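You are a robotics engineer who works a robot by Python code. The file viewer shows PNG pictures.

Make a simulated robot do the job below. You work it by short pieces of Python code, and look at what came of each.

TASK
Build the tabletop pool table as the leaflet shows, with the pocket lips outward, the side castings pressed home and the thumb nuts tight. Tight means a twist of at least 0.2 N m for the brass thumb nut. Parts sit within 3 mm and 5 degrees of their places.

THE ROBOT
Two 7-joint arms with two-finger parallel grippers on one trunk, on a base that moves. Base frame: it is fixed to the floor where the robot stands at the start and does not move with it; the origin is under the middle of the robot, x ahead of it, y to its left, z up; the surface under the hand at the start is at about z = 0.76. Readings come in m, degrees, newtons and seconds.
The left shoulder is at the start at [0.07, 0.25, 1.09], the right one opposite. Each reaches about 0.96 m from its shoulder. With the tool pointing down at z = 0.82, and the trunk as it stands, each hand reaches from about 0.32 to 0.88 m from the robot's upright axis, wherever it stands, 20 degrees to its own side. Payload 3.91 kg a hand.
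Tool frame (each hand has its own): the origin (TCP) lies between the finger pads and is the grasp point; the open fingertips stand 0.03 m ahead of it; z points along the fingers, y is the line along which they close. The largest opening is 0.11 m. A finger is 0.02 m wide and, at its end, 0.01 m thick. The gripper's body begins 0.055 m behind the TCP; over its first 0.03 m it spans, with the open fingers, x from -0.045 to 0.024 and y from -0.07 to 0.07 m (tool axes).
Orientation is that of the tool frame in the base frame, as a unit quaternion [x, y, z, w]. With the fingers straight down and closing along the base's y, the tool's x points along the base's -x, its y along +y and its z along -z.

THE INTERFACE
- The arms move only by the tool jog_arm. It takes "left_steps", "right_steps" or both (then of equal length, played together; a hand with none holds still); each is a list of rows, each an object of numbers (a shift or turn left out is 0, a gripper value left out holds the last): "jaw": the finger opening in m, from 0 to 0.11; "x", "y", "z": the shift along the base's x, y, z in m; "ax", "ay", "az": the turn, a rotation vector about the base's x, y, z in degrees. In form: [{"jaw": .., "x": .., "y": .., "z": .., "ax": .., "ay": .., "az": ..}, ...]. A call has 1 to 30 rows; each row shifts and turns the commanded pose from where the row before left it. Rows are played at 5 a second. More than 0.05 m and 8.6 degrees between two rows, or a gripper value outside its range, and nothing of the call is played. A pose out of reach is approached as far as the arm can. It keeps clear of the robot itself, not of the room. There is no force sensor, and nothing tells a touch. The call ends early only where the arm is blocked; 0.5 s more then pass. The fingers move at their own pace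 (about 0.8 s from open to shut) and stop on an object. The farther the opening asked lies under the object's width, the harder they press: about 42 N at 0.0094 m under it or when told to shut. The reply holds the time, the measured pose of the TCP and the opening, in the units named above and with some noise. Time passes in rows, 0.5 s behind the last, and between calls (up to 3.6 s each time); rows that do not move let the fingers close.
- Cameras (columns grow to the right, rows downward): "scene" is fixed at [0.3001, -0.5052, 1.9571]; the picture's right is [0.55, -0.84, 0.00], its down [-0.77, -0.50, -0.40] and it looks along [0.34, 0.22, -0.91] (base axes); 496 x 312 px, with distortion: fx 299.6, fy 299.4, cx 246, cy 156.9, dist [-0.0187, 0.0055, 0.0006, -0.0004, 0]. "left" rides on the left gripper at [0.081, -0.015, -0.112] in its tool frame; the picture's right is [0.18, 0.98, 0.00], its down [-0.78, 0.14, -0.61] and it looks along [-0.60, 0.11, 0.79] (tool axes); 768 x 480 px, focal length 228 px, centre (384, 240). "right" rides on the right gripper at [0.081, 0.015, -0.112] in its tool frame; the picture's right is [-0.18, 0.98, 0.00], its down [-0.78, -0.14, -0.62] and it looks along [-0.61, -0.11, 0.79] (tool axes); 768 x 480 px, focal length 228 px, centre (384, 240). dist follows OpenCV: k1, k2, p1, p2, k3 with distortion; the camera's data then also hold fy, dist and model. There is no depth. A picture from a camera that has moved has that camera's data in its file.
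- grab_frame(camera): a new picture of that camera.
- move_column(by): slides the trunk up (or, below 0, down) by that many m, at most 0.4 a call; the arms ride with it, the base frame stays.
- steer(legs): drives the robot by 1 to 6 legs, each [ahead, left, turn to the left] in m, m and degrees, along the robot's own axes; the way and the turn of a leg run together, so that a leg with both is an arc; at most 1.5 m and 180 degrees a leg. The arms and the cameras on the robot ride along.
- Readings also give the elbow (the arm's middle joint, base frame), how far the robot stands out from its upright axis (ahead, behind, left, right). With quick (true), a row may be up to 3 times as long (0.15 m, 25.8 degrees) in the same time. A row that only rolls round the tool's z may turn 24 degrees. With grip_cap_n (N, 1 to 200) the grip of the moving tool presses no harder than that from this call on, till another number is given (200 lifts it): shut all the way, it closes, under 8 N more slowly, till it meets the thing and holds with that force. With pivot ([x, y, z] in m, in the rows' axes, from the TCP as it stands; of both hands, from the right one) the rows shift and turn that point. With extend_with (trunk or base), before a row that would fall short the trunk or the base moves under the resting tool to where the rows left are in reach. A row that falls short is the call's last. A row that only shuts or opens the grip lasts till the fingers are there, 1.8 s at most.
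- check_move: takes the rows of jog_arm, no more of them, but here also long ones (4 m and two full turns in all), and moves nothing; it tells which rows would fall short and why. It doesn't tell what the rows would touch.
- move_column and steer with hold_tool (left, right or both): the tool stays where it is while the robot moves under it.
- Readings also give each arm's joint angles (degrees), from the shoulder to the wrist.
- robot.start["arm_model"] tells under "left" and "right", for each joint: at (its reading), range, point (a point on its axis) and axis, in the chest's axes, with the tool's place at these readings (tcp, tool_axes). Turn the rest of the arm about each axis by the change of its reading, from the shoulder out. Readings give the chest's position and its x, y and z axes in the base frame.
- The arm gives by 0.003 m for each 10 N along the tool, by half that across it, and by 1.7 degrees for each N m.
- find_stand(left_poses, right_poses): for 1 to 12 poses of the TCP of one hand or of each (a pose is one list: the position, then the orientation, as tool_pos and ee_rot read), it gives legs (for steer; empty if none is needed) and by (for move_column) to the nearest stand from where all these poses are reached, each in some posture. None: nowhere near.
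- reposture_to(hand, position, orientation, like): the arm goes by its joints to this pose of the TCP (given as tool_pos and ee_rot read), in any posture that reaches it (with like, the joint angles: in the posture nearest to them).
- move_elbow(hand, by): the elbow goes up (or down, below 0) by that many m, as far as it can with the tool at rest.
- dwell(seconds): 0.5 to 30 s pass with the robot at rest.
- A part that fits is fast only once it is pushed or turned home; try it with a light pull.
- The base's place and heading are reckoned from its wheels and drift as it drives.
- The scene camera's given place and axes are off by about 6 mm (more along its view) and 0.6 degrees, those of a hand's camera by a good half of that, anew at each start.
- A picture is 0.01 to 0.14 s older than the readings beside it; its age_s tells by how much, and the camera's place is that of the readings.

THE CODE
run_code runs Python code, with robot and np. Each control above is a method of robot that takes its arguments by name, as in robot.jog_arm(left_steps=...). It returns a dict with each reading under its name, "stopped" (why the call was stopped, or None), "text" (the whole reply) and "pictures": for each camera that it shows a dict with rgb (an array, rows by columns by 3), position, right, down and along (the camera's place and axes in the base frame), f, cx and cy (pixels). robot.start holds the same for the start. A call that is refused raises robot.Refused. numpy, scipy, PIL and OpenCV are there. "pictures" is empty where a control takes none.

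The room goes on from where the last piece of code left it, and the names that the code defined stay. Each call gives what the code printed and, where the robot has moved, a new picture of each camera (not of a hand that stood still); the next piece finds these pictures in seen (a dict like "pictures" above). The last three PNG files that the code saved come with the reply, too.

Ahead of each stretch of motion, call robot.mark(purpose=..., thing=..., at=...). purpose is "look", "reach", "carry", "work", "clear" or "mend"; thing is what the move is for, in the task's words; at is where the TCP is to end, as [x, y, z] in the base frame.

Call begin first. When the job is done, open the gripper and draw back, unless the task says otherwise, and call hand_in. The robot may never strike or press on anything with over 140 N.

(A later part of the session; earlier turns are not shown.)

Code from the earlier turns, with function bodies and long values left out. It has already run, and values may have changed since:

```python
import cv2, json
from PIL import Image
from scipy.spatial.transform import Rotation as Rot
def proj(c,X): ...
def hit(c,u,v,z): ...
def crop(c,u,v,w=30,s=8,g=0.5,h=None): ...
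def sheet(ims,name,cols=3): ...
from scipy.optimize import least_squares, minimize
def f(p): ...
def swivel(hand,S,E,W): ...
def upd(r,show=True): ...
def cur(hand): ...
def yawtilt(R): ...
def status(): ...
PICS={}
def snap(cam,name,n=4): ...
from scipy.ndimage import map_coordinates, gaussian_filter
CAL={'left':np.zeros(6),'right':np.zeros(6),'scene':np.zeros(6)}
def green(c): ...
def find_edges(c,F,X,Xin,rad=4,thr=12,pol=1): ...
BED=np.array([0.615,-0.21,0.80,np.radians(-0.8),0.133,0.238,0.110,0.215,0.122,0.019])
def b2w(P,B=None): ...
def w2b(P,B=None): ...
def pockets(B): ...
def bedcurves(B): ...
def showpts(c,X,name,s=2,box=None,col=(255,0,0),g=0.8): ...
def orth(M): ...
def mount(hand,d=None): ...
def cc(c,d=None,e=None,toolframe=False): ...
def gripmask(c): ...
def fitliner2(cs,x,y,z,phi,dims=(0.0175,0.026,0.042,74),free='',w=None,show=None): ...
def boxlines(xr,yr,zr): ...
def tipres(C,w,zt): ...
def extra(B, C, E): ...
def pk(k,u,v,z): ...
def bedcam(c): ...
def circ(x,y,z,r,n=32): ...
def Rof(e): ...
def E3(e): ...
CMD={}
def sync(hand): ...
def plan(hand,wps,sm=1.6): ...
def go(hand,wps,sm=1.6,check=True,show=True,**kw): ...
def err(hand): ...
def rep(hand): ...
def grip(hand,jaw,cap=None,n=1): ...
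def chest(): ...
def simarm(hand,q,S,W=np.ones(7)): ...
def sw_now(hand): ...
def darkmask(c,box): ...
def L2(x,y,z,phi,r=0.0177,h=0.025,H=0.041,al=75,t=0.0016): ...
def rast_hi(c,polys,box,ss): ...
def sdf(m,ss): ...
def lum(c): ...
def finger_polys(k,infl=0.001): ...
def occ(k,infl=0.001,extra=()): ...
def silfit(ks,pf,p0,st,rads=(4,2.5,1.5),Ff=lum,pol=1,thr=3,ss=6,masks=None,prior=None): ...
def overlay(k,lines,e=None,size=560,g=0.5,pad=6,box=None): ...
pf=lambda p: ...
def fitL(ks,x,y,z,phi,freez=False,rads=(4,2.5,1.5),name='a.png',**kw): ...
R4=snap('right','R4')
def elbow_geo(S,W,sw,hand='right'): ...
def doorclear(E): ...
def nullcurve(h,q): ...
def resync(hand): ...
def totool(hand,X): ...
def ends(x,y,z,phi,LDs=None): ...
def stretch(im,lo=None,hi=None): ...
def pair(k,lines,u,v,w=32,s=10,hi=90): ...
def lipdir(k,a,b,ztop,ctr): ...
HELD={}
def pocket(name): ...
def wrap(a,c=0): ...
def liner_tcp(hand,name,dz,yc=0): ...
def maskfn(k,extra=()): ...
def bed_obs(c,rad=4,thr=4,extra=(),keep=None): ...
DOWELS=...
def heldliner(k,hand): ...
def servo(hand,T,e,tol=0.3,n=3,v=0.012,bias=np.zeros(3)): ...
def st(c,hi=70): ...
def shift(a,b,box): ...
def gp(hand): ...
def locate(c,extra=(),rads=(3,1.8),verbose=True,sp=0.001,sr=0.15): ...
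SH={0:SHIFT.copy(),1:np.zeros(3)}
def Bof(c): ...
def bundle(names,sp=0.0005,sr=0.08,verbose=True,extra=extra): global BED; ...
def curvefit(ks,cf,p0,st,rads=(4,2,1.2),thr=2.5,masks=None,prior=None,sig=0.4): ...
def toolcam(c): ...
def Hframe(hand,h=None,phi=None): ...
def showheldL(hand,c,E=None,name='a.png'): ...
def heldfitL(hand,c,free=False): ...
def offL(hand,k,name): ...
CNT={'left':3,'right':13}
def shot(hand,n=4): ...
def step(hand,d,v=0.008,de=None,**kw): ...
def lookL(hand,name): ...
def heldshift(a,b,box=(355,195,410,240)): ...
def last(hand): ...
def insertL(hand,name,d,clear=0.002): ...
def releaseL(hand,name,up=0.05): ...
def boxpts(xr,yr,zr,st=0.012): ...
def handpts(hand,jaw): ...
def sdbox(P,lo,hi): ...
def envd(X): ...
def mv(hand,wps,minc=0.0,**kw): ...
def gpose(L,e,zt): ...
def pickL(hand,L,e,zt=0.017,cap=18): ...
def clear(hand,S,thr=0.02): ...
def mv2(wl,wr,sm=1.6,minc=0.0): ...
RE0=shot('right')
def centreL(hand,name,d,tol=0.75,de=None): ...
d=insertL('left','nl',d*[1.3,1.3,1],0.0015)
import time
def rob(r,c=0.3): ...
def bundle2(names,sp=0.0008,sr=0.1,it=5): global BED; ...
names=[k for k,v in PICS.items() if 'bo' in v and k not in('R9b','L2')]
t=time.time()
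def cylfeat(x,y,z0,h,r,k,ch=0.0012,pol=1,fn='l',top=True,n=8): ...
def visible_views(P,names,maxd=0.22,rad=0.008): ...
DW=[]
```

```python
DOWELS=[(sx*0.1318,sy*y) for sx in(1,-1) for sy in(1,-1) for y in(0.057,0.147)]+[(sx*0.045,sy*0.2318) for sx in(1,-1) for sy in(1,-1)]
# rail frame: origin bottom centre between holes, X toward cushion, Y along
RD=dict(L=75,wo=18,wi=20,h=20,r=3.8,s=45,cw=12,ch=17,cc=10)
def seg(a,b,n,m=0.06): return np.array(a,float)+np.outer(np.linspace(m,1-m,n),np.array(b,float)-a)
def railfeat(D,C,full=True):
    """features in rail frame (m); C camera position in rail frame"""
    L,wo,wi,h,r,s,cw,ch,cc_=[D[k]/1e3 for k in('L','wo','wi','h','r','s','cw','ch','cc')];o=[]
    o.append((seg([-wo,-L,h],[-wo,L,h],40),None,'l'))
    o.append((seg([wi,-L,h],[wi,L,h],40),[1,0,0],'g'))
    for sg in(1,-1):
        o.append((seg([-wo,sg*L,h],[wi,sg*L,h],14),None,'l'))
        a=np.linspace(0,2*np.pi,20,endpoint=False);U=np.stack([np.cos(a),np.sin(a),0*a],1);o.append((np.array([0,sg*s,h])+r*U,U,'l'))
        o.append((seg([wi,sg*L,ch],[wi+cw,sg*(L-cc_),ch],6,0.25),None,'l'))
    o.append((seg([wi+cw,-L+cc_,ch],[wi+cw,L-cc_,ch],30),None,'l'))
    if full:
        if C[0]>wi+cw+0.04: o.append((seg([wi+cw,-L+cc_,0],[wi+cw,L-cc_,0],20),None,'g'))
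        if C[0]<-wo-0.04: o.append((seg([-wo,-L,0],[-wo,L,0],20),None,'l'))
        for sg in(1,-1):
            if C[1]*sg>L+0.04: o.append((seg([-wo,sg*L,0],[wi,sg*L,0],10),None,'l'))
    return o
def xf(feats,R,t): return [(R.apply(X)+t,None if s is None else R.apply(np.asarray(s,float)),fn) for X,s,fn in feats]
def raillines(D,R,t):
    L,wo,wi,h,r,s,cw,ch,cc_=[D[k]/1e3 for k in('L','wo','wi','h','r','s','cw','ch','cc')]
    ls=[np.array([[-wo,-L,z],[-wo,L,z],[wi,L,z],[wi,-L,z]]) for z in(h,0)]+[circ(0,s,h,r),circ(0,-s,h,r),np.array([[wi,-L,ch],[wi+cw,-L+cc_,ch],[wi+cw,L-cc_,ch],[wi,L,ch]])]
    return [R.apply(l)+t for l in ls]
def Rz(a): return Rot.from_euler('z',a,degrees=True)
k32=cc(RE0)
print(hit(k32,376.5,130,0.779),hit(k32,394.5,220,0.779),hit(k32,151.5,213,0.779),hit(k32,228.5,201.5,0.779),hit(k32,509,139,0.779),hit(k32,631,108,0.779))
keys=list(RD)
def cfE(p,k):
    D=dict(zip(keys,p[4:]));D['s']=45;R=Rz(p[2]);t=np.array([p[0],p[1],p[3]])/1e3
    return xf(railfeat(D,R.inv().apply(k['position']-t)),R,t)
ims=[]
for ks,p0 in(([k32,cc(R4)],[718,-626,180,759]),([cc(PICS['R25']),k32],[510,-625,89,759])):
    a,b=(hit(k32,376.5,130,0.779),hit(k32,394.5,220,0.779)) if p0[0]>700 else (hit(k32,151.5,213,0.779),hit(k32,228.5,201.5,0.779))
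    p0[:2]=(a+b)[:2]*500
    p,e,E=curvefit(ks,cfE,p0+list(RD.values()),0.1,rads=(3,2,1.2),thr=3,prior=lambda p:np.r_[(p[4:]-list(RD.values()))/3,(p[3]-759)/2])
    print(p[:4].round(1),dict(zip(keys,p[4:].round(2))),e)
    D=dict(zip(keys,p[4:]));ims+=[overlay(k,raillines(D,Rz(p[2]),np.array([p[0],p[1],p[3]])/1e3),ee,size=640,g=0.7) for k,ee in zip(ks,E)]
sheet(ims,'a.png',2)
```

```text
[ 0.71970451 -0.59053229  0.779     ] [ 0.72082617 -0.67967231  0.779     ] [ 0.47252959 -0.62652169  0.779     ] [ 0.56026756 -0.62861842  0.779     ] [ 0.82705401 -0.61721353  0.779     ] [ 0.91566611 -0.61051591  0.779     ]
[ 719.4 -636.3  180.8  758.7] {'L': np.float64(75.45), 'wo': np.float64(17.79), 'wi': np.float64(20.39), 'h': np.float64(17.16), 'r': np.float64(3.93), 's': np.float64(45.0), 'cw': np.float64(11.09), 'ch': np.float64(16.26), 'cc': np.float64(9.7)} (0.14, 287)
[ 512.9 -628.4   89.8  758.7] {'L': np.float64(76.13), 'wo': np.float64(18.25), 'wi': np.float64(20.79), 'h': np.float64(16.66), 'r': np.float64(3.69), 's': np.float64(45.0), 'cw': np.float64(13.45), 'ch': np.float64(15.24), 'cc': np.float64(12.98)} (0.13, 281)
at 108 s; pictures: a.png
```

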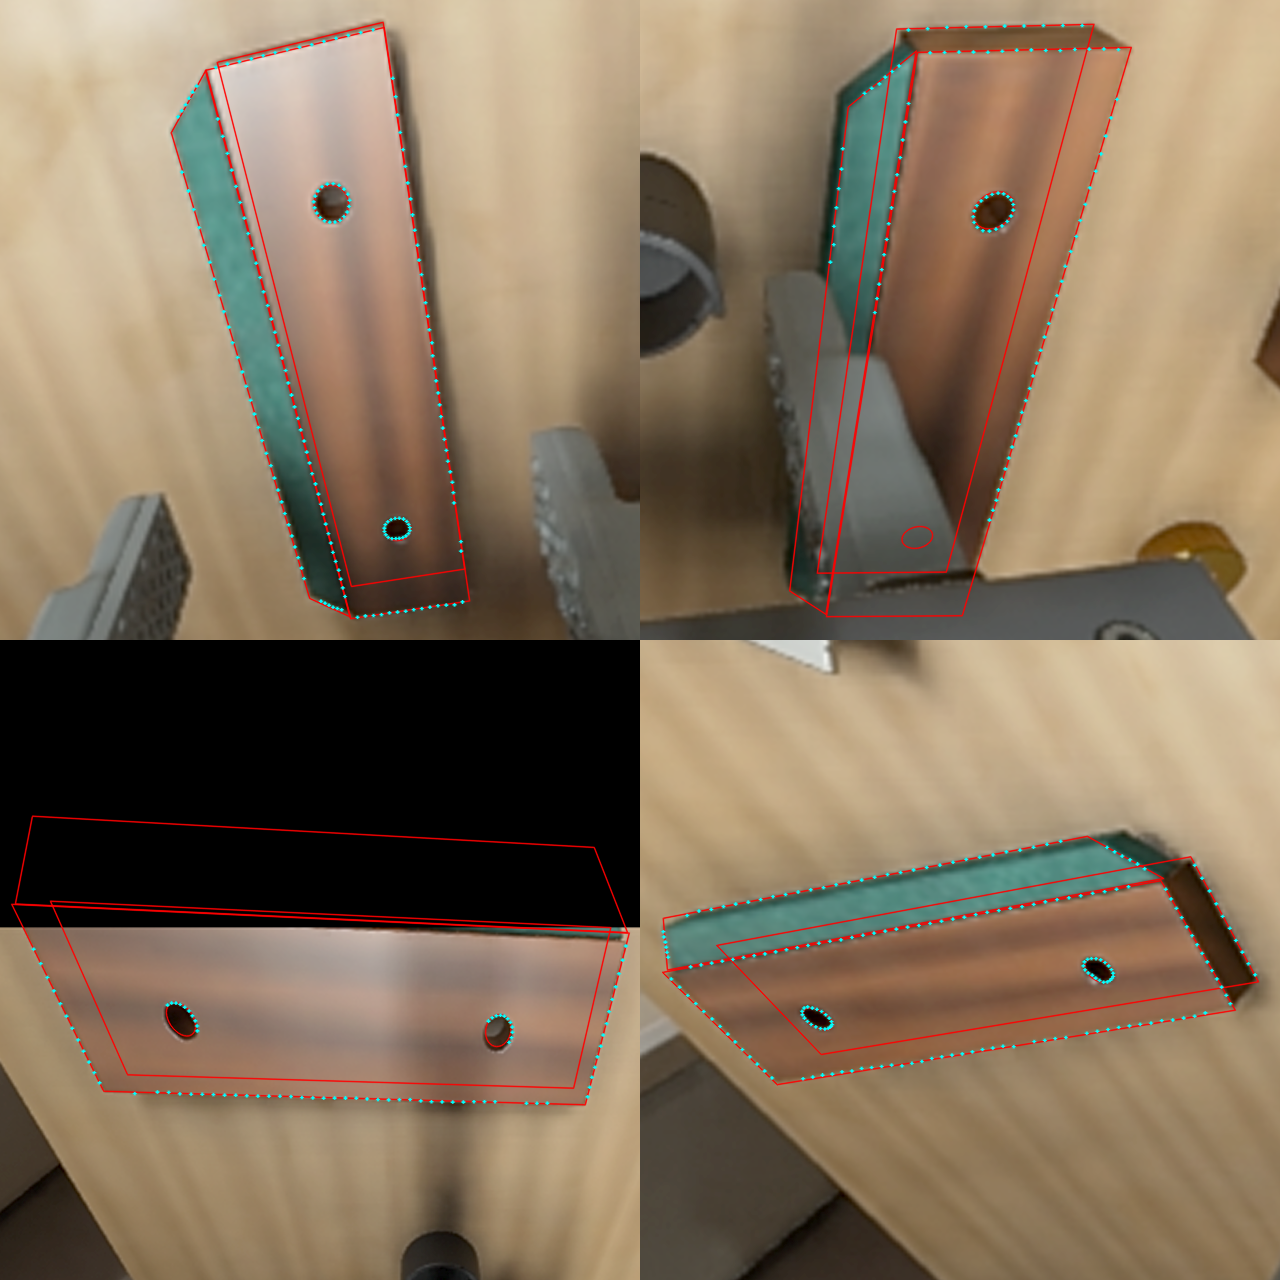

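```python
from scipy.spatial import ConvexHull
RD=dict(L=75.2,wo=17.8,wi=20.3,h=18,r=3.85,s=45,cw=11.6,ch=16.5,cc=10)
def hull(V): return ConvexHull(np.asarray(V)).equations
def blocked(C,X,H,infl=0.0):
    d=X-C;num=-(H[:,:3]@C+H[:,3]-infl);den=d@H[:,:3].T
    with np.errstate(divide='ignore',invalid='ignore'): t=num/den
    t0=np.where(den<0,t,0).max(1);t1=np.where(den>0,t,1).min(1)
    return (np.maximum(t0,0)<np.minimum(t1,1-0.0007/np.linalg.norm(d,axis=1)))
def railverts(R,t):
    L,wo,wi,h,cw=[RD[k]/1e3 for k in('L','wo','wi','h','cw')]
    return R.apply([[x,y*l,z] for x,l in((-wo,L),(wi,L),(wi+cw,L-0.01)) for y in(1,-1) for z in(0,h)])+t
SLOT={'fr':(0.1318,-0.102,180),'fl':(0.1318,0.102,180),'nr':(-0.1318,-0.102,0),'nl':(-0.1318,0.102,0),'r':(0,-0.2318,90),'l':(0,0.2318,-90)}
PLACED={}   # name -> (R,t) in bed frame
EXTRA={}    # name -> dict(verts=..., feat=fn(C))
FR=[0.1496,0.2496];SPOT=[0.0,-0.1,0.004]
STUDS=[(sx*0.137,sy*0.2375) for sx in(1,-1) for sy in(1,-1)]
def lipverts(name):
    P,ps=pocket(name);P=w2b(P);a=np.radians(ps-np.degrees(BED[3])+np.linspace(-80,80,9))
    return np.array([[P[0]+0.019*np.cos(b),P[1]+0.019*np.sin(b),z] for b in a for z in(0.0002,0.017)])
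def bedfeats(k,lips=True):
    C=k['position'];F=[];Hs={}
    P,T,N,K=bedcurves(BED)
    for kk in range(10):
        i=np.nonzero(K==kk)[0];F.append(('cloth',P[i],T[i],N[i],'g'))
    def add(o,fs):
        for X,s,fn in fs:
            T=np.gradient(X,axis=0);T/=np.linalg.norm(T,axis=1)[:,None];F.append((o,X,T,None if s is None else np.broadcast_to(s,X.shape),fn))
    for i,(x,y) in enumerate(DOWELS):
        Hs['d%d'%i]=hull(np.concatenate([circ(x,y,0,.0036,8),circ(x,y,.018,.0036,8)]));add('d%d'%i,cylfeat(x,y,0,0.018,0.0035,k))
    for i,(x,y) in enumerate(STUDS): Hs['s%d'%i]=hull(np.concatenate([circ(x,y,0,.0032,8),circ(x,y,.034,.0032,8)]))
    for sg in(1,-1):
        if C[0]*sg<FR[0]: add('frame',[(seg([sg*FR[0],-FR[1],0],[sg*FR[0],FR[1],0],80,0.02),None,'l')])
        if C[1]*sg<FR[1]: add('frame',[(seg([-FR[0],sg*FR[1],0],[FR[0],sg*FR[1],0],50,0.02),None,'l')])
    X=circ(SPOT[0],SPOT[1],0,SPOT[2],12);add('spot',[(X,[SPOT[0],SPOT[1],0]-X,'l')])
    if lips:
        for n in('fl','fr','nl','nr','fm','nm'): Hs['lip'+n]=hull(lipverts(n))
    for n,(R,t) in PLACED.items():
        Hs[n]=hull(railverts(R,t));add(n,xf([f for f in railfeat(RD,R.inv().apply(C-t),False) if f[1] is not None or abs(f[0][0,2]-RD['h']/1e3)<1e-6],R,t))
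    for n,E in EXTRA.items():
        for j,V in enumerate(E['verts']): Hs[n+'#%d'%j]=hull(V)
        if 'feat' in E: add(n,E['feat'](C))
    return F,Hs
def loc2(c,held=None,rads=(3.5,1.8,1.3),sp=0.0012,sr=0.08,verbose=True,lips=True,skip=(),e0=None):
    """held: list of vertex sets in tool frame"""
    c['e']=np.zeros(6) if e0 is None else e0.copy();Fs={'l':lum(c),'g':green(c)};B=Bof(c)
    for rad in rads:
        kw=cc(c);k=bedcam(c);F,Hs=bedfeats(k,lips);p,R=kw['tp'];M=occ(kw,0.002)
        for j,V in enumerate(held or []): Hs['held%d'%j]=hull(w2b(R.apply(V)+p,B))
        O=[]
        for o,X,T,S,fn in F:
            if o in skip: continue
            ok=(X-k['position'])@k['along']>0.03
            if not ok.any(): continue
            for n,H in Hs.items():
                if n.split('#')[0]!=o: ok&=~blocked(k['position'],X,H,0.0016 if not(n in PLACED and o in EXTRA) else 0)
            if not ok.any(): continue
            X=X[ok];T=T[ok];S2=np.cross(T,X-k['position']) if S is None else S[ok];S2=S2/np.linalg.norm(S2,axis=1)[:,None]
            uv,n,ok,b=find_edges(k,Fs[fn],(X,X+T*1e-4),X+S2*1e-3,rad,3.5 if fn=='g' else 4.5,0 if S is None else 1)
            ok&=map_coordinates(M,[uv[:,1],uv[:,0]],order=0,mode='nearest')==0
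            if ok.any(): O.append((o,X[ok],uv[ok],n[ok]))
        X,uv,nn=[np.concatenate([a[i] for a in O]) for i in(1,2,3)];Xw=b2w(X,B)
        res=lambda e:((proj(cc(c,None,e),Xw)-uv)*nn).sum(1)
        def f(e):
            r=res(e);return np.r_[np.sign(r)*np.sqrt(0.16*np.log1p(r*r/0.16))/0.6 if rad<3 else rob(r)/0.6,e/([np.radians(sr)]*3+[sp]*3)]
        s=least_squares(f,c['e'],x_scale=0.001,method='lm');c['e']=s.x
    r=res(s.x);sd=np.sqrt(np.diag(np.linalg.inv(s.jac.T@s.jac)));c['uv']=uv;own=np.concatenate([[a[0]]*len(a[1]) for a in O]);c['res']=(own,r,X)
    if verbose: print('loc',len(r),np.degrees(s.x[:3]).round(2),(s.x[3:]*1e3).round(2),'sd',(sd[3:]*1e3).round(2),'mad %.2f'%np.median(abs(r)),{o:(int((own==o).sum()),round(float(np.median(abs(r[own==o]))),2)) for o in dict.fromkeys(own.tolist())} if verbose==2 else '')
    return cc(c)
# frame size and spot
V=[(nm,bedcam(PICS[nm])) for nm in('R6','R9','R17','R24','R31','L9','L15','R27')]
ks=[v[1] for v in V];ms=[occ(cc(PICS[v[0]]),0.004,[heldliner(cc(PICS[v[0]]),PICS[v[0]]['cam'])]) for v in V]
def cf(p,k):
    C=k['position'];a,b=p[0]/1e3,p[1]/1e3;o=[]
    for sg in(1,-1):
        if C[0]*sg<0.149: o.append((seg([sg*a,-b,0],[sg*a,b,0],80),None,'l'))
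        if C[1]*sg<0.249: o.append((seg([-a,sg*b,0],[a,sg*b,0],50),None,'l'))
    X=circ(p[2]/1e3,p[3]/1e3,0,p[4]/1e3,12);o.append((X,([p[2]/1e3,p[3]/1e3,0]-X)*250,'l'));return o
print(w2b(hit(cc(PICS['R27']),123,110,BED[2])))
p,e,E=curvefit(ks,cf,[149.6,249.6,0,-100,4],0.1,rads=(3,1.5),thr=5,masks=ms);print(p.round(2),e)
FR=list(p[:2]/1e3);SPOT=list(p[2:]/1e3)
for nm in('R17','R24','R31','L9','L15'):
    print(nm,(PICS[nm]['e'][3:]*1e3).round(2));e=PICS[nm]['e'];loc2(PICS[nm],verbose=2)
showpts(cc(PICS['R24']),PICS['R24']['uv'],'a.png')
sheet([crop(PICS['R26'],600,185,36,8,0.6),crop(PICS['R19'],290,222,36,8,0.6),crop(PICS['R12'],150,205,36,8,0.6),crop(PICS['L7'],645,175,36,8,0.6)],'b.png',2)
```

```text
[-0.00346919 -0.10604538  0.        ]
[ 149.32  248.87   -0.04 -100.41    3.13] (0.17, 503)
R17 [ 1.04 -0.69  0.31]
loc 223 [-0.07 -0.03  0.02] [ 0.97 -0.64  0.5 ] sd [0.14 0.14 0.19] mad 0.14 {'cloth': (95, 0.11), 'd3': (15, 0.14), 'd6': (18, 0.23), 'd7': (16, 0.23), 'd9': (8, 0.57), 'd11': (15, 0.09), 'frame': (44, 0.11), 'spot': (12, 0.14)}
R24 [-0.82 -0.36  0.31]
loc 205 [0.04 0.01 0.  ] [-0.79 -0.43  0.39] sd [0.19 0.15 0.29] mad 0.13 {'cloth': (95, 0.11), 'd4': (17, 0.09), 'd5': (18, 0.17), 'd6': (17, 0.09), 'd7': (16, 0.14), 'd10': (20, 0.17), 'frame': (13, 0.5), 'spot': (9, 0.24)}
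R31 [-1.05  0.45  0.16]
loc 278 [-0.05  0.03  0.1 ] [-1.    0.34  0.15] sd [0.12 0.11 0.09] mad 0.12 {'cloth': (102, 0.09), 'd0': (22, 0.14), 'd1': (22, 0.16), 'd3': (22, 0.12), 'd9': (15, 0.14), 'frame': (83, 0.15), 'spot': (12, 0.13)}
L9 [ 0.23 -0.33  0.25]
loc 206 [-0.06 -0.    0.06] [ 0.3  -0.4   0.13] sd [0.15 0.12 0.23] mad 0.14 {'cloth': (73, 0.13), 'd0': (22, 0.13), 'd1': (3, 0.05), 'd2': (22, 0.11), 'd8': (22, 0.45), 'frame': (64, 0.14)}
L15 [-0.04  1.14  0.75]
loc 108 [ 0.   -0.03 -0.02] [-0.18  1.23  1.16] sd [0.2  0.17 0.37] mad 0.11 {'cloth': (61, 0.11), 'd8': (22, 0.1), 'd10': (22, 0.19), 'frame': (3, 0.27)}
at 108 s; pictures: a.png, b.png
```

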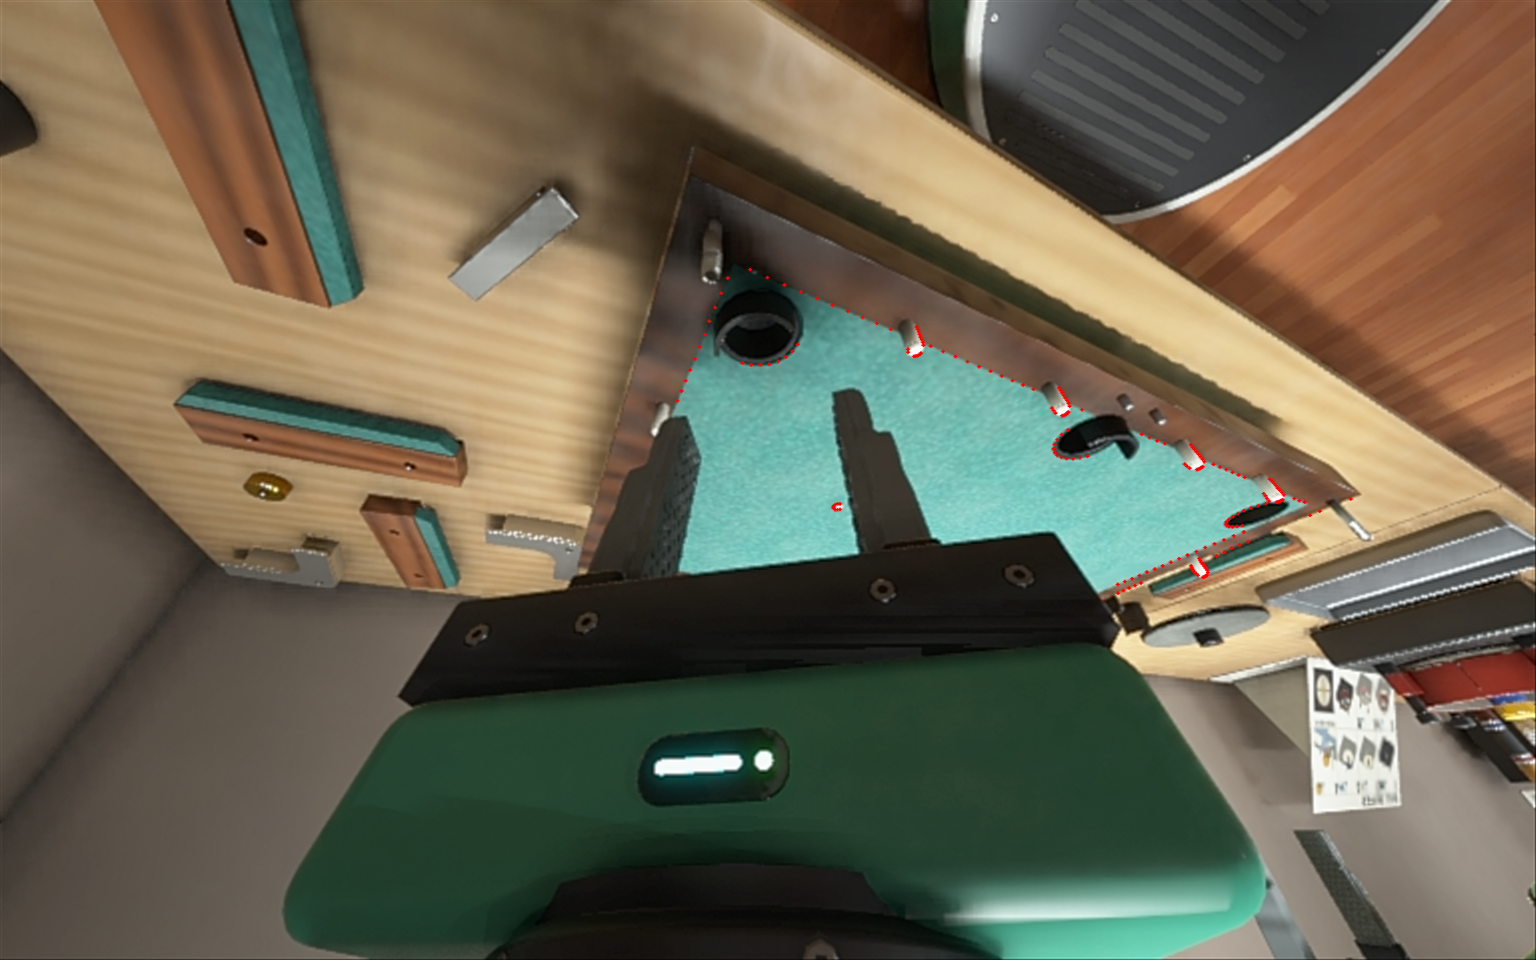

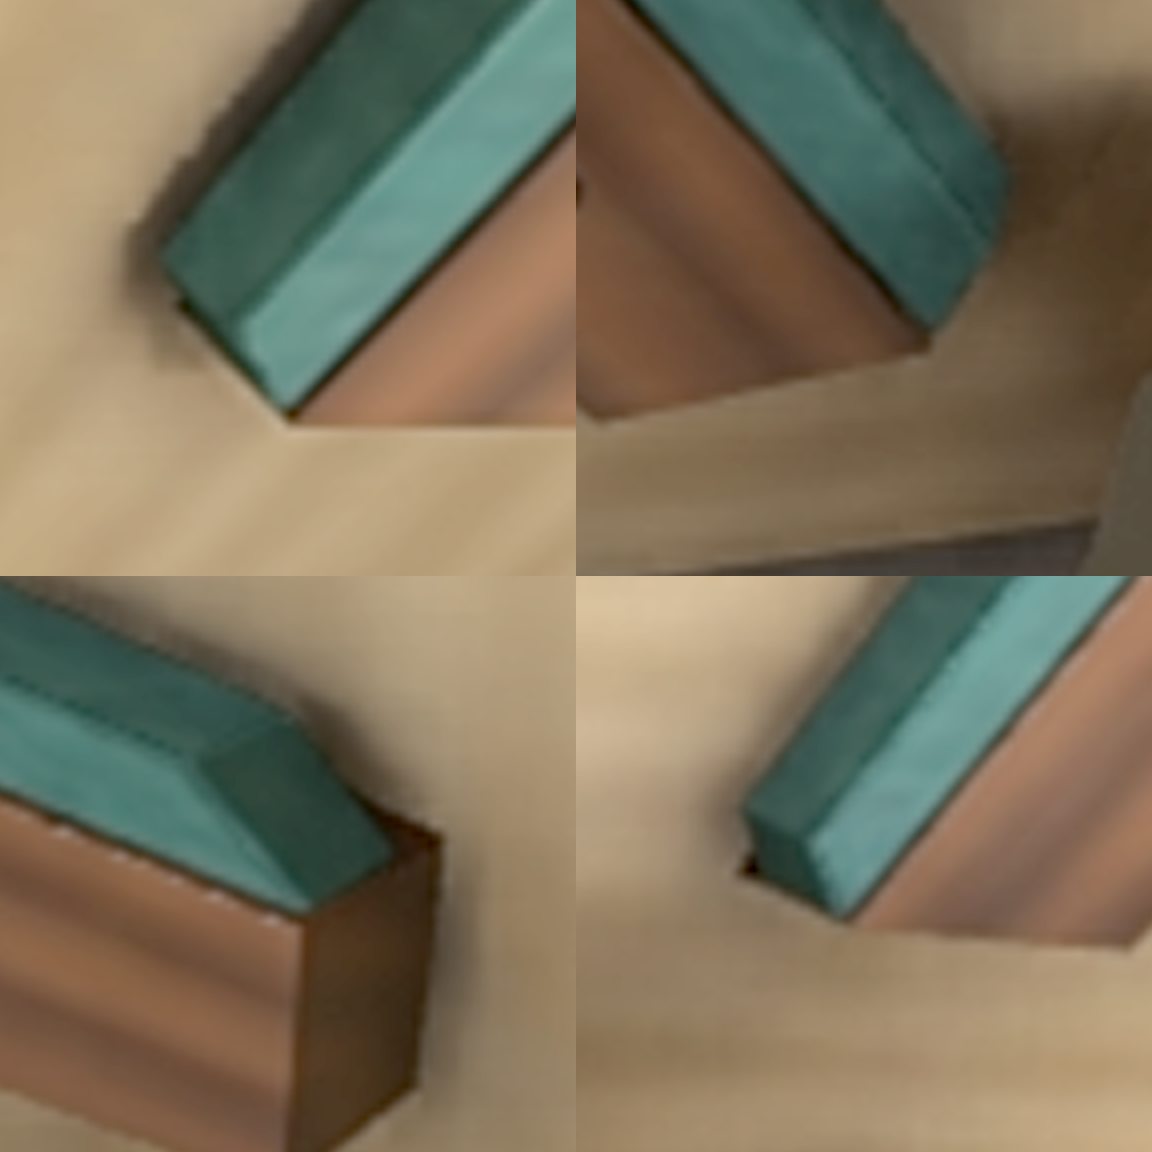

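```python
def fitRail(ks,x,y,yaw,z=0.759,name='a.png',rads=(4,2,1.2),freez=False):
    def cf(p,k):
        R=Rz(p[2]);t=np.array([p[0],p[1],p[3] if freez else z*1e3])/1e3
        return xf([f for f in railfeat(RD,R.inv().apply(k['position']-t),False) if abs(f[0][0,2]-RD['h']/1e3)<1e-6],R,t)
    p,e,E=curvefit(ks,cf,[x*1e3,y*1e3,yaw]+([z*1e3] if freez else []),0.1,rads=rads,thr=3);zz=p[3]/1e3 if freez else z
    print('rail',p.round(2),e)
    if name: sheet([overlay(k,raillines(RD,Rz(p[2]),np.array([p[0]/1e3,p[1]/1e3,zz])),ee,size=560,g=0.7) for k,ee in zip(ks,E)],name,2)
    return np.array([p[0]/1e3,p[1]/1e3,zz,p[2]])
def from_holes(k,a,b,toward,z=0.777):
    A,B=hit(k,*a,z),hit(k,*b,z);d=B-A;yaw=np.degrees(np.arctan2(d[0],-d[1]))
    if abs(wrap(yaw-toward))>90: yaw+=180
    return (A[0]+B[0])/2,(A[1]+B[1])/2,wrap(yaw,toward)
def railgrasp(r,yc=0,tipz=0.004):
    yaw=r[3]+90
    yaw=wrap(yaw,yc) if abs(wrap(yaw-yc))<=90 else wrap(yaw+180,yc)
    return r[:3]+Rz(r[3]).apply([0.007,0,0.03+tipz]),yaw
rE=fitRail([cc(RE0)],0.7194,-0.6363,180.8,name=None,freez=True)
l15=cc(PICS['L15']);rA=fitRail([l15],*from_holes(l15,(497,54.5),(553.5,125),90),name='b.png',freez=True)
rE=fitRail([cc(RE0)],*rE[[0,1,3]],name=None);rA=fitRail([l15],*rA[[0,1,3]],name=None)
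TE,yE=railgrasp(rE,-90);TA,yA=railgrasp(rA,0);print(TE,yE,TA,yA)
robot.mark(purpose='reach',thing='side rail',at=list(TE))
mv2([dict(p=[0.53,0.07,0.915],e=-35),dict(p=TA+[0,0,0.07],e=yA,jaw=0.066)],[dict(p=TE+[0,0,0.03],e=yE,jaw=0.066,v=0.025),dict(p=TE,v=0.015)])
c=shot('right');r2=fitRail([cc(c)],*rE[[0,1,3]],freez=True);print('offset',(totool('right',r2[:3]+Rz(r2[3]).apply([0.007,0,0]))*1e3).round(1))
```

```text
rail [ 719.48 -635.87  180.75  758.47] (0.12, 142)
rail [570.79 118.49  86.63 758.22] (0.24, 145)
rail [ 719.53 -635.77  180.75] (0.13, 142)
rail [570.48 118.29  86.62] (0.21, 145)
[ 0.71252698 -0.63586175  0.793     ] -89.24814512881721 [0.57089631 0.12527485 0.793     ] -3.3847823479813997
clear: {} of 11
clear: {'tip-bench': (5.0, 6)} of 7
left [0.5712 0.131  0.8637] [-3.55 -0.12  0.23] gap 0.0657 | meas-cmd mm [0.3 5.7 0.7] deg [ 0.23  0.11 -0.17] | elb [0.5605, 0.5004, 1.0656] q [62.3, 26.6, -93.4, 121.9, 60.5, -90.0, 87.7] t 110.9
right [ 0.7124 -0.6354  0.7909] [-89.35   0.24   0.08] gap 0.0668 | meas-cmd mm [-0.1  0.5 -2.1] deg [-0.24 -0.08 -0.1 ] | elb [0.3863, -0.5668, 1.1552] q [31.4, 77.4, -57.2, 67.6, 88.7, -62.5, 81.2] t 110.9
rail [ 720.09 -636.09  180.88  757.47] (0.13, 110)
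offset [-0.7  0.6 33.4]
at 111 s; pictures: scene, right, left, b.png, a.png
```

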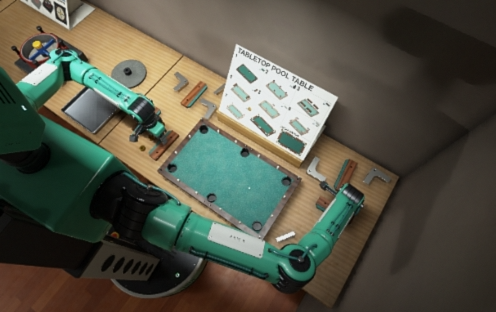

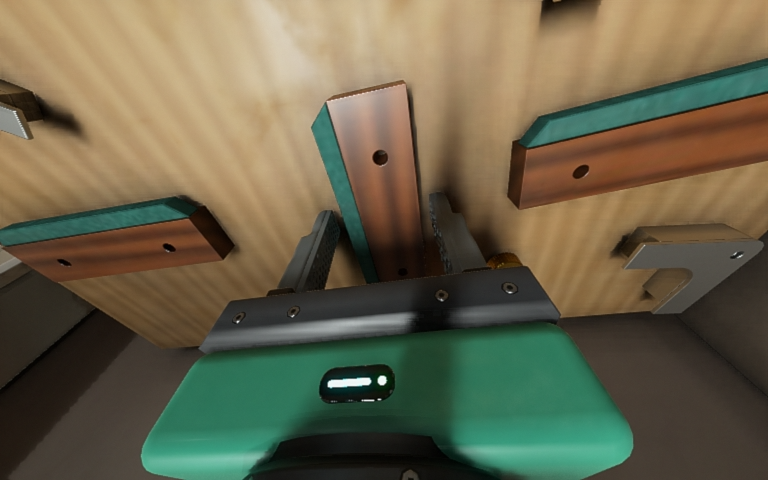

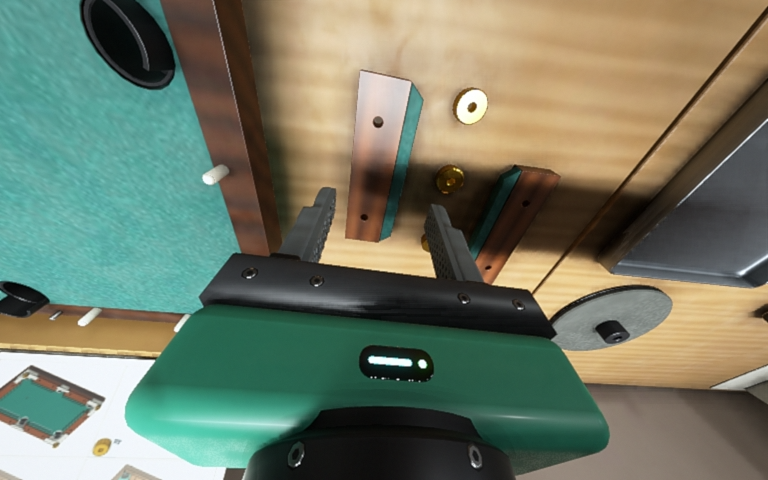

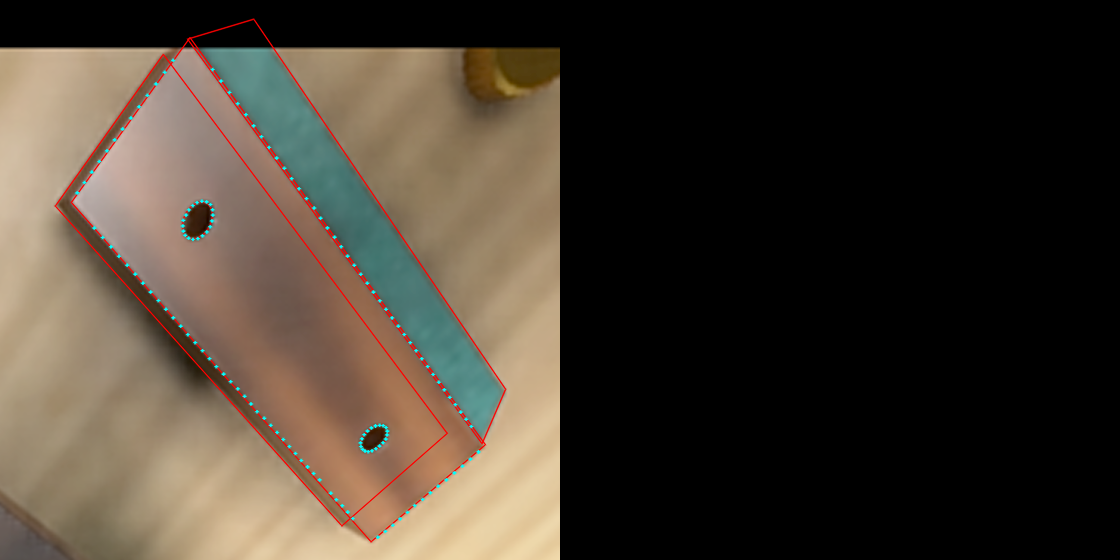

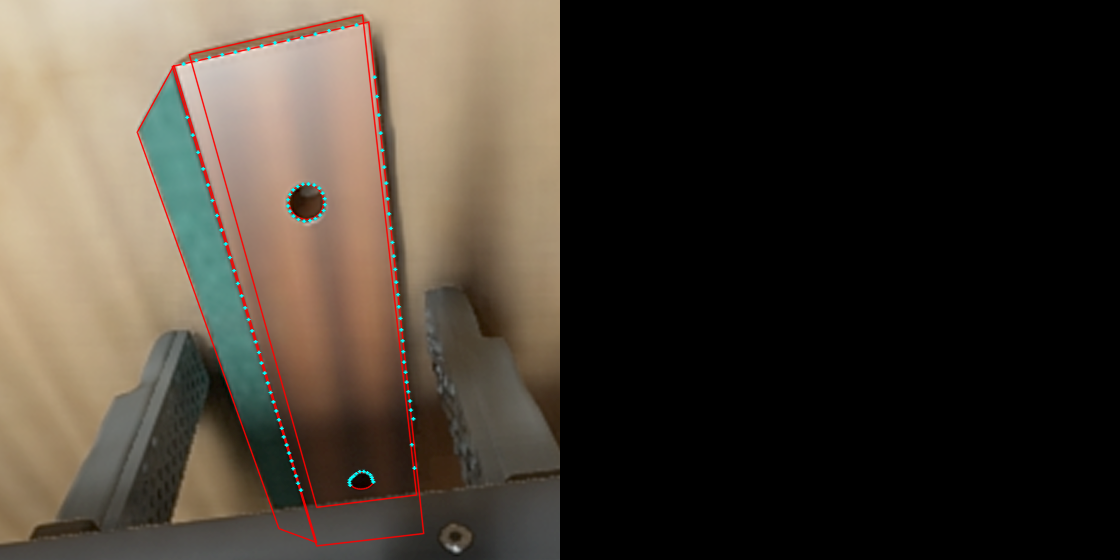

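```python
def heldRail(hand,c,first=False,name=None):
    k=toolcam(c);H=HELD[hand];R0_,t0=H['R'],H['t']
    def un(p): return Rot.from_rotvec(np.radians(p[3:6]))*R0_,t0+p[:3]/1e3
    def cf(p,k):
        R,t=un(p);return xf([f for f in railfeat(RD,R.inv().apply(k['position']-t),False) if abs(f[0][0,2]-RD['h']/1e3)<1e-6],R,t)
    p,e,E=curvefit([k],cf,np.zeros(6),[.1,.1,.1,.05,.05,.05],rads=(3,1.5,1.2),thr=2.5,prior=lambda p:[p[3]/0.15,p[4]/(0.1 if first else 0.25),p[2]/(1 if first else 0.4)])
    H['R'],H['t']=un(p);print('rail in hand',(H['t']*1e3).round(2),'change',p.round(2),e)
    if name: sheet([overlay(k,raillines(RD,H['R'],H['t']),E[0],size=640,g=0.7)],name,1)
def graspRail(hand,r,cap=40):
    grip(hand,0.0,cap=cap);c=shot(hand,6);p,R=cc(c)['tp']
    HELD[hand]=dict(R=R.inv()*Rz(r[3]),t=R.inv().apply(r[:3]-p))
    g=HELD[hand]['R'].apply([0.007,0,0]);HELD[hand]['t'][1]=-g[1]-0.0005*(hand=='right')
    heldRail(hand,c,True,'a.png')
def parttcp(hand,Pb,yawb,dz,yc):
    Rw=Rz(yawb+np.degrees(BED[3]));Pw=b2w([Pb[0],Pb[1],dz]);H=HELD[hand];Rt=Rw*H['R'].inv();e=yawtilt(Rt).astype(float);e[0]=wrap(e[0],yc)
    return Pw-Rt.apply(H['t']),e
def partoff(hand,k,Pb,yawb):
    p,R=k['tp'];H=HELD[hand];P=p+R.apply(H['t']);Rw=R*H['R'];d=P-b2w([Pb[0],Pb[1],0])
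    rv=(Rw*Rz(yawb+np.degrees(BED[3])).inv()).as_rotvec(degrees=True);return d,rv
def lookR(hand,slot,refit=True,name='b.png',verbose=True):
    c=shot(hand)
    if refit: heldRail(hand,c)
    H=HELD[hand];k=loc2(c,[railverts(H['R'],H['t'])],verbose=verbose);x,y,yaw=SLOT[slot];d,rv=partoff(hand,k,(x,y),yaw)
    p,R=k['tp'];Rb=Rz(yaw);ho=[(p+R.apply(H['R'].apply([0,s,0])+H['t'])-b2w(Rb.apply([0,s,0])+[x,y,0]))*1e3 for s in(0.045,-0.045)]
    print('rail-slot',(d*1e3).round(2),'rot',rv.round(2),'holes',[h.round(2).tolist() for h in ho])
    if name:
        im=showpts(k,c['uv'],None,1.5,g=0.7)
        for l in raillines(RD,R*H['R'],p+R.apply(H['t']))[:4:2]+[raillines(RD,R*H['R'],p+R.apply(H['t']))[3]]: cv2.polylines(im,[np.round(proj(k,l)*1.5*16).astype(np.int32)],True,(255,255,0),1,cv2.LINE_AA,4)
        Image.fromarray(im[:520]).save(name)
    return d,rv,max(np.linalg.norm(h[:2]) for h in ho)
graspRail('right',r2)
T,e=parttcp('right',SLOT['fr'],SLOT['fr'][2],0.026,-90);print(T,e)
robot.mark(purpose='carry',thing='side rail',at=list(T-[0,0,0.026]))
mv('right',[dict(d=[0,0,0.04],v=0.025),dict(p=[0.712,-0.615,0.915]),dict(p=T+[0,-0.025,0.028],e=e),dict(p=T+[0,0,0.018],v=0.02),dict(p=T,v=0.012)])
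d,rv,m=lookR('right','fr',verbose=2)
```

```text
right [ 0.7115 -0.6346  0.7921] [-89.19   0.24  -0.24] gap 0.0493 | meas-cmd mm [-1.   1.3 -0.9] deg [-0.24  0.24  0.06] | elb [0.3892, -0.5627, 1.1542] q [31.6, 77.2, -57.1, 67.4, 88.7, -63.0, 81.1] t 111.9
rail in hand [-0.92  6.81 33.4 ] change [ 0.55  0.31 -1.2  -0.    0.04 -0.06] (0.07, 96)
[ 0.71895153 -0.31373751  0.88744916] [-91.38   0.28  -0.25]
clear: {'tip-bench': (4.0, 0)} of 17
right [ 0.719  -0.3135  0.8867] [-91.38   0.24  -0.08] gap 0.0493 | meas-cmd mm [ 0.   0.2 -0.7] deg [ 0.03 -0.17  0.  ] | elb [0.4307, -0.5441, 1.1245] q [39.5, 69.2, -54.2, 110.7, 70.2, -84.2, 133.2] t 115.5
rail in hand [-0.73  6.82 33.26] change [ 0.19  0.   -0.14 -0.03  0.23  0.07] (0.13, 98)
loc 138 [0.02 0.07 0.  ] [1.35 0.26 0.23] sd [0.15 0.18 0.34] mad 0.16 {'cloth': (54, 0.1), 'd6': (22, 0.2), 'd7': (20, 0.19), 'frame': (30, 0.21), 'spot': (12, 0.19)}
rail-slot [ 1.46  0.72 25.63] rot [ 0.29 -0.13 -0.07] holes [[1.41, 0.72, 25.4], [1.52, 0.72, 25.87]]
at 116 s; pictures: scene, right, a.png, b.png
```

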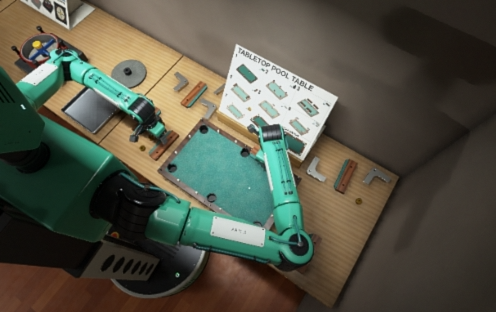

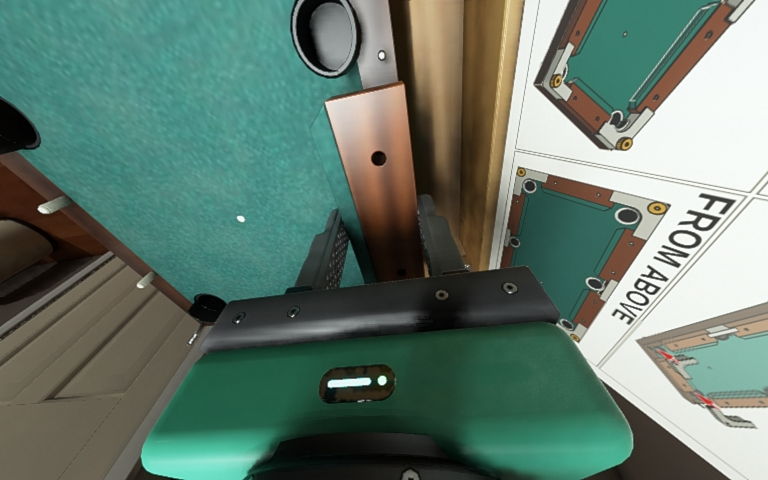

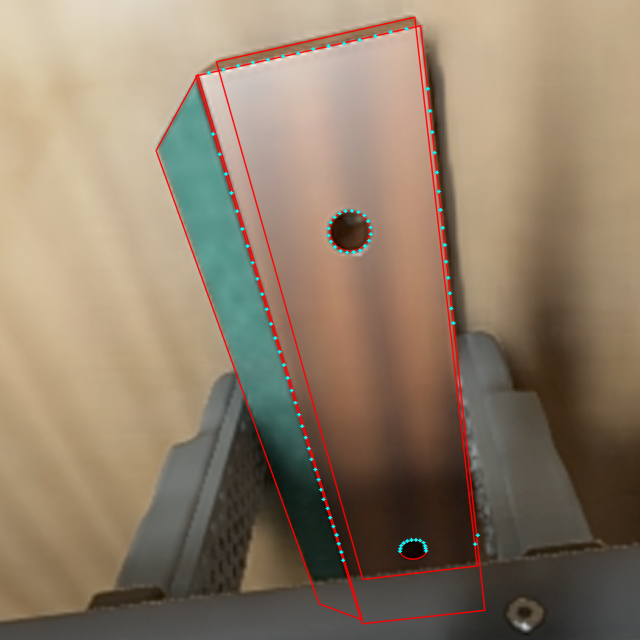

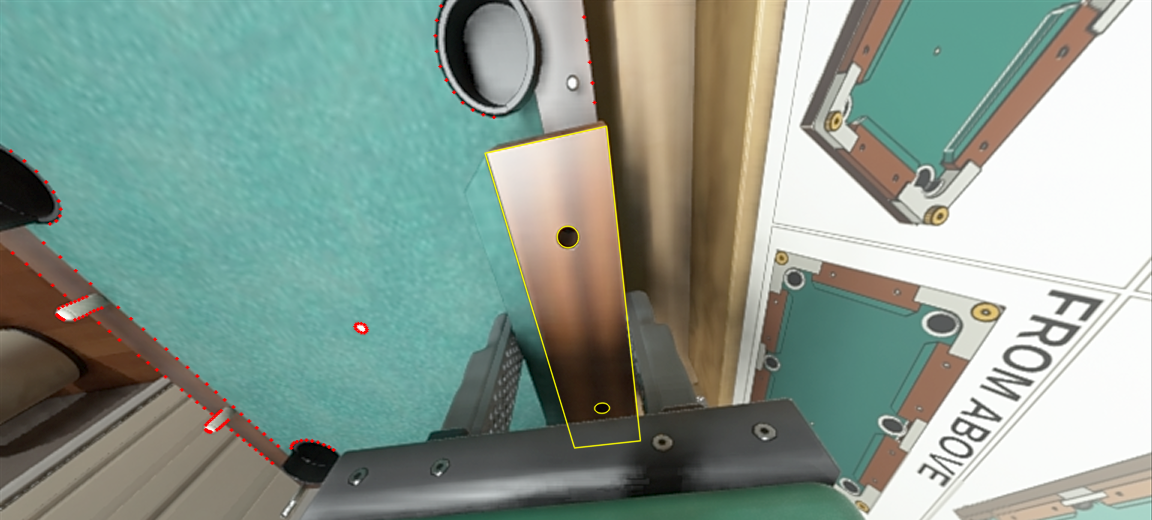

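```python
def stepR(hand,d,rv=None,v=0.008,check=False):
    """small relative step with a world-frame rotation rv (deg)"""
    resync(hand);w=dict(d=d,v=v)
    if rv is not None:
        e=yawtilt(Rot.from_rotvec(np.radians(rv))*Rof(CMD[hand][3:6])).astype(float);e[0]=wrap(e[0],CMD[hand][3]);w['e']=e
    return go(hand,[w],sm=1.0,check=check)
def gain(d): return max(0.75,1-0.0005/max(np.linalg.norm(d[:2]),1e-6))
def dead(rv,t=0.15): return np.where(abs(rv)>t,-0.8*rv,0)
def centreR(hand,slot,d,rv,m,h=0.0208,tol=0.7):
    for i in range(3):
        if i and m<tol: break
        g=gain(d);stepR(hand,[-g*d[0],-g*d[1],h-d[2] if i==0 else min(0,h-0.0005-d[2])],dead(rv));d,rv,m=lookR(hand,slot)
    return d,rv,m
def insertR(hand,slot,d):
    resync(hand);go(hand,[dict(d=[-0.6*d[0],-0.6*d[1],0.0175-d[2]],v=0.005),dict(d=[0,0,-0.0075],v=0.005)],sm=1.0,check=False)
    return lookR(hand,slot)
d,rv,m=centreR('right','fr',d,rv,m)
if m<0.9: d,rv,m=insertR('right','fr',d)
```

```text
right [ 0.7187 -0.3149  0.8825] [-91.3    0.65   0.01] gap 0.0493 | meas-cmd mm [ 0.8 -0.9  0.6] deg [-0.18 -0.07  0.08] | elb [0.4297, -0.5439, 1.124] q [39.1, 69.2, -54.5, 110.7, 69.6, -83.8, 133.4] t 116.2
rail in hand [-0.69  6.86 33.25] change [ 0.04  0.04 -0.01 -0.04  0.1  -0.03] (0.11, 99)
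loc 136 [ 0.05  0.03 -0.05] [0.6  0.94 0.35] sd [0.14 0.18 0.33] mad 0.17 
rail-slot [ 0.53 -0.18 21.58] rot [ 0.01 -0.29 -0.01] holes [[0.53, -0.18, 21.57], [0.53, -0.18, 21.59]]
right [ 0.7183 -0.313   0.8722] [-91.38   0.4    0.09] gap 0.0493 | meas-cmd mm [-0.1  1.8  1.3] deg [ 0.24 -0.08 -0.08] | elb [0.4291, -0.5406, 1.1175] q [38.3, 68.7, -54.8, 109.8, 68.8, -82.6, 133.0] t 117.2
rail in hand [-0.68  6.87 33.24] change [ 0.01  0.01 -0.01 -0.03 -0.03 -0.  ] (0.11, 96)
loc 128 [-0.    0.03  0.08] [ 1.56 -0.85 -0.41] sd [0.15 0.19 0.33] mad 0.20 
rail-slot [ 1.15  0.05 10.53] rot [ 0.17 -0.41  0.04] holes [[1.18, 0.05, 10.4], [1.12, 0.05, 10.67]]
at 117 s; pictures: scene, right, b.png
```

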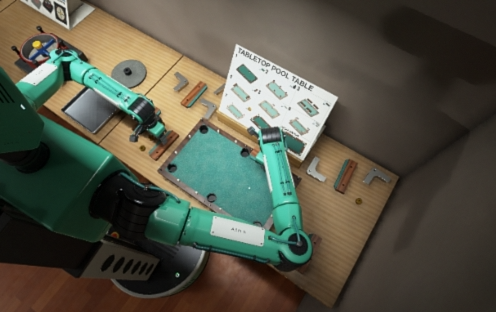

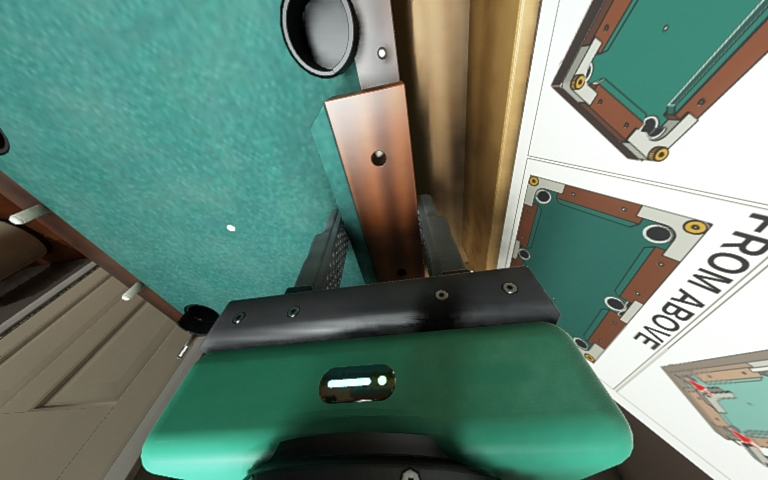

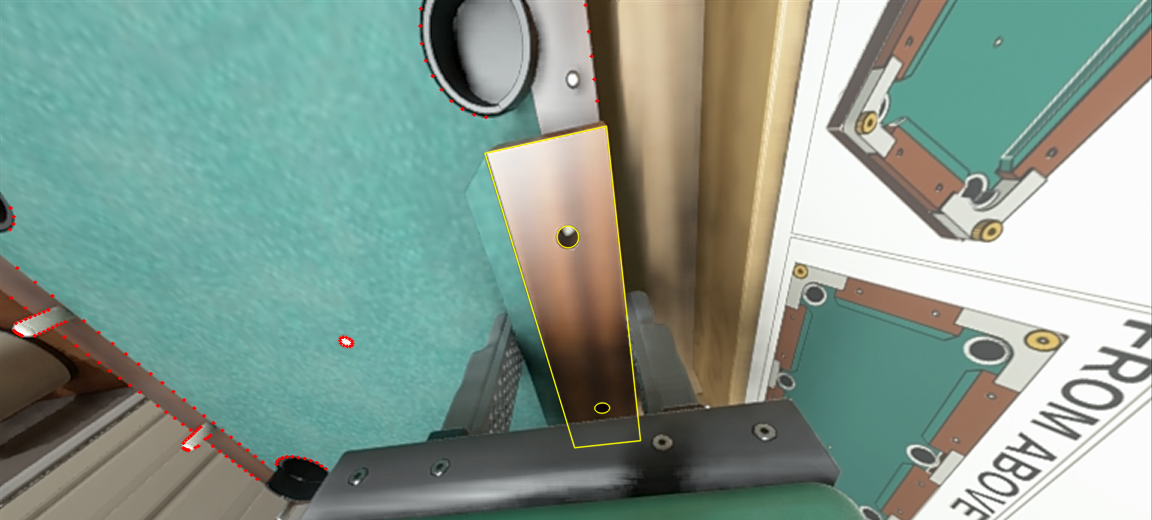

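```python
def seatR(hand,slot,d,g=0.6):
    stepR(hand,[-g*d[0],-g*d[1],-d[2]-0.0012],v=0.006);return lookR(hand,slot)
def releaseR(hand,slot,up=0.045,thing='side rail'):
    robot.mark(purpose='clear',thing=thing,at=list(cur(hand)[0]+[0,0,up]))
    go(hand,[dict(jaw=0.064,n=2),dict(n=1),dict(d=[0,0,up],v=0.028)],sm=1.0)
    x,y,yaw=SLOT[slot];PLACED[slot]=(Rz(yaw),np.array([x,y,0.0]))
    c=shot(hand,6);loc2(c,skip=(slot,));r=fitRail([bedcam(c)],x,y,yaw,0.0,freez=True,rads=(2.5,1.5));print('off',((r[:3]-[x,y,0])*1e3).round(2),(r[3]-yaw).round(2))
d,rv,m=seatR('right','fr',d)
if d[2]<0.0009: releaseR('right','fr')
```

```text
right [ 0.7196 -0.3148  0.8611] [-91.38   0.4    0.09] gap 0.0493 | meas-cmd mm [ 2.  -1.8  0.6] deg [-0.  0.  0.] | elb [0.4269, -0.54, 1.1151] q [37.5, 68.2, -55.2, 109.0, 68.0, -81.6, 132.7] t 118.0
rail in hand [-0.62  6.94 33.34] change [ 0.06  0.07  0.1   0.02  0.04 -0.07] (0.08, 80)
loc 107 [0.01 0.04 0.08] [0.3  0.89 0.27] sd [0.16 0.19 0.33] mad 0.17 
rail-slot [1.25 0.06 0.01] rot [ 0.22 -0.38  0.11] holes [[1.34, 0.06, -0.17], [1.16, 0.06, 0.19]]
right [ 0.7167 -0.3148  0.9054] [-91.46   0.48   0.17] gap 0.0643 | meas-cmd mm [-0.9 -1.8 -0.1] deg [-0.09 -0.08 -0.08] | elb [0.4264, -0.5449, 1.131] q [40.0, 70.0, -52.9, 112.2, 71.1, -86.1, 133.7] t 120.1
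loc 158 [-0.02  0.06  0.01] [ 1.33  0.76 -0.94] sd [0.16 0.21 0.31] mad 0.17 
rail [ 132.64 -102.34  180.02    1.21] (0.11, 122)
off [ 0.84 -0.34  1.21] 0.02
at 120 s; pictures: scene, right, b.png, a.png
```

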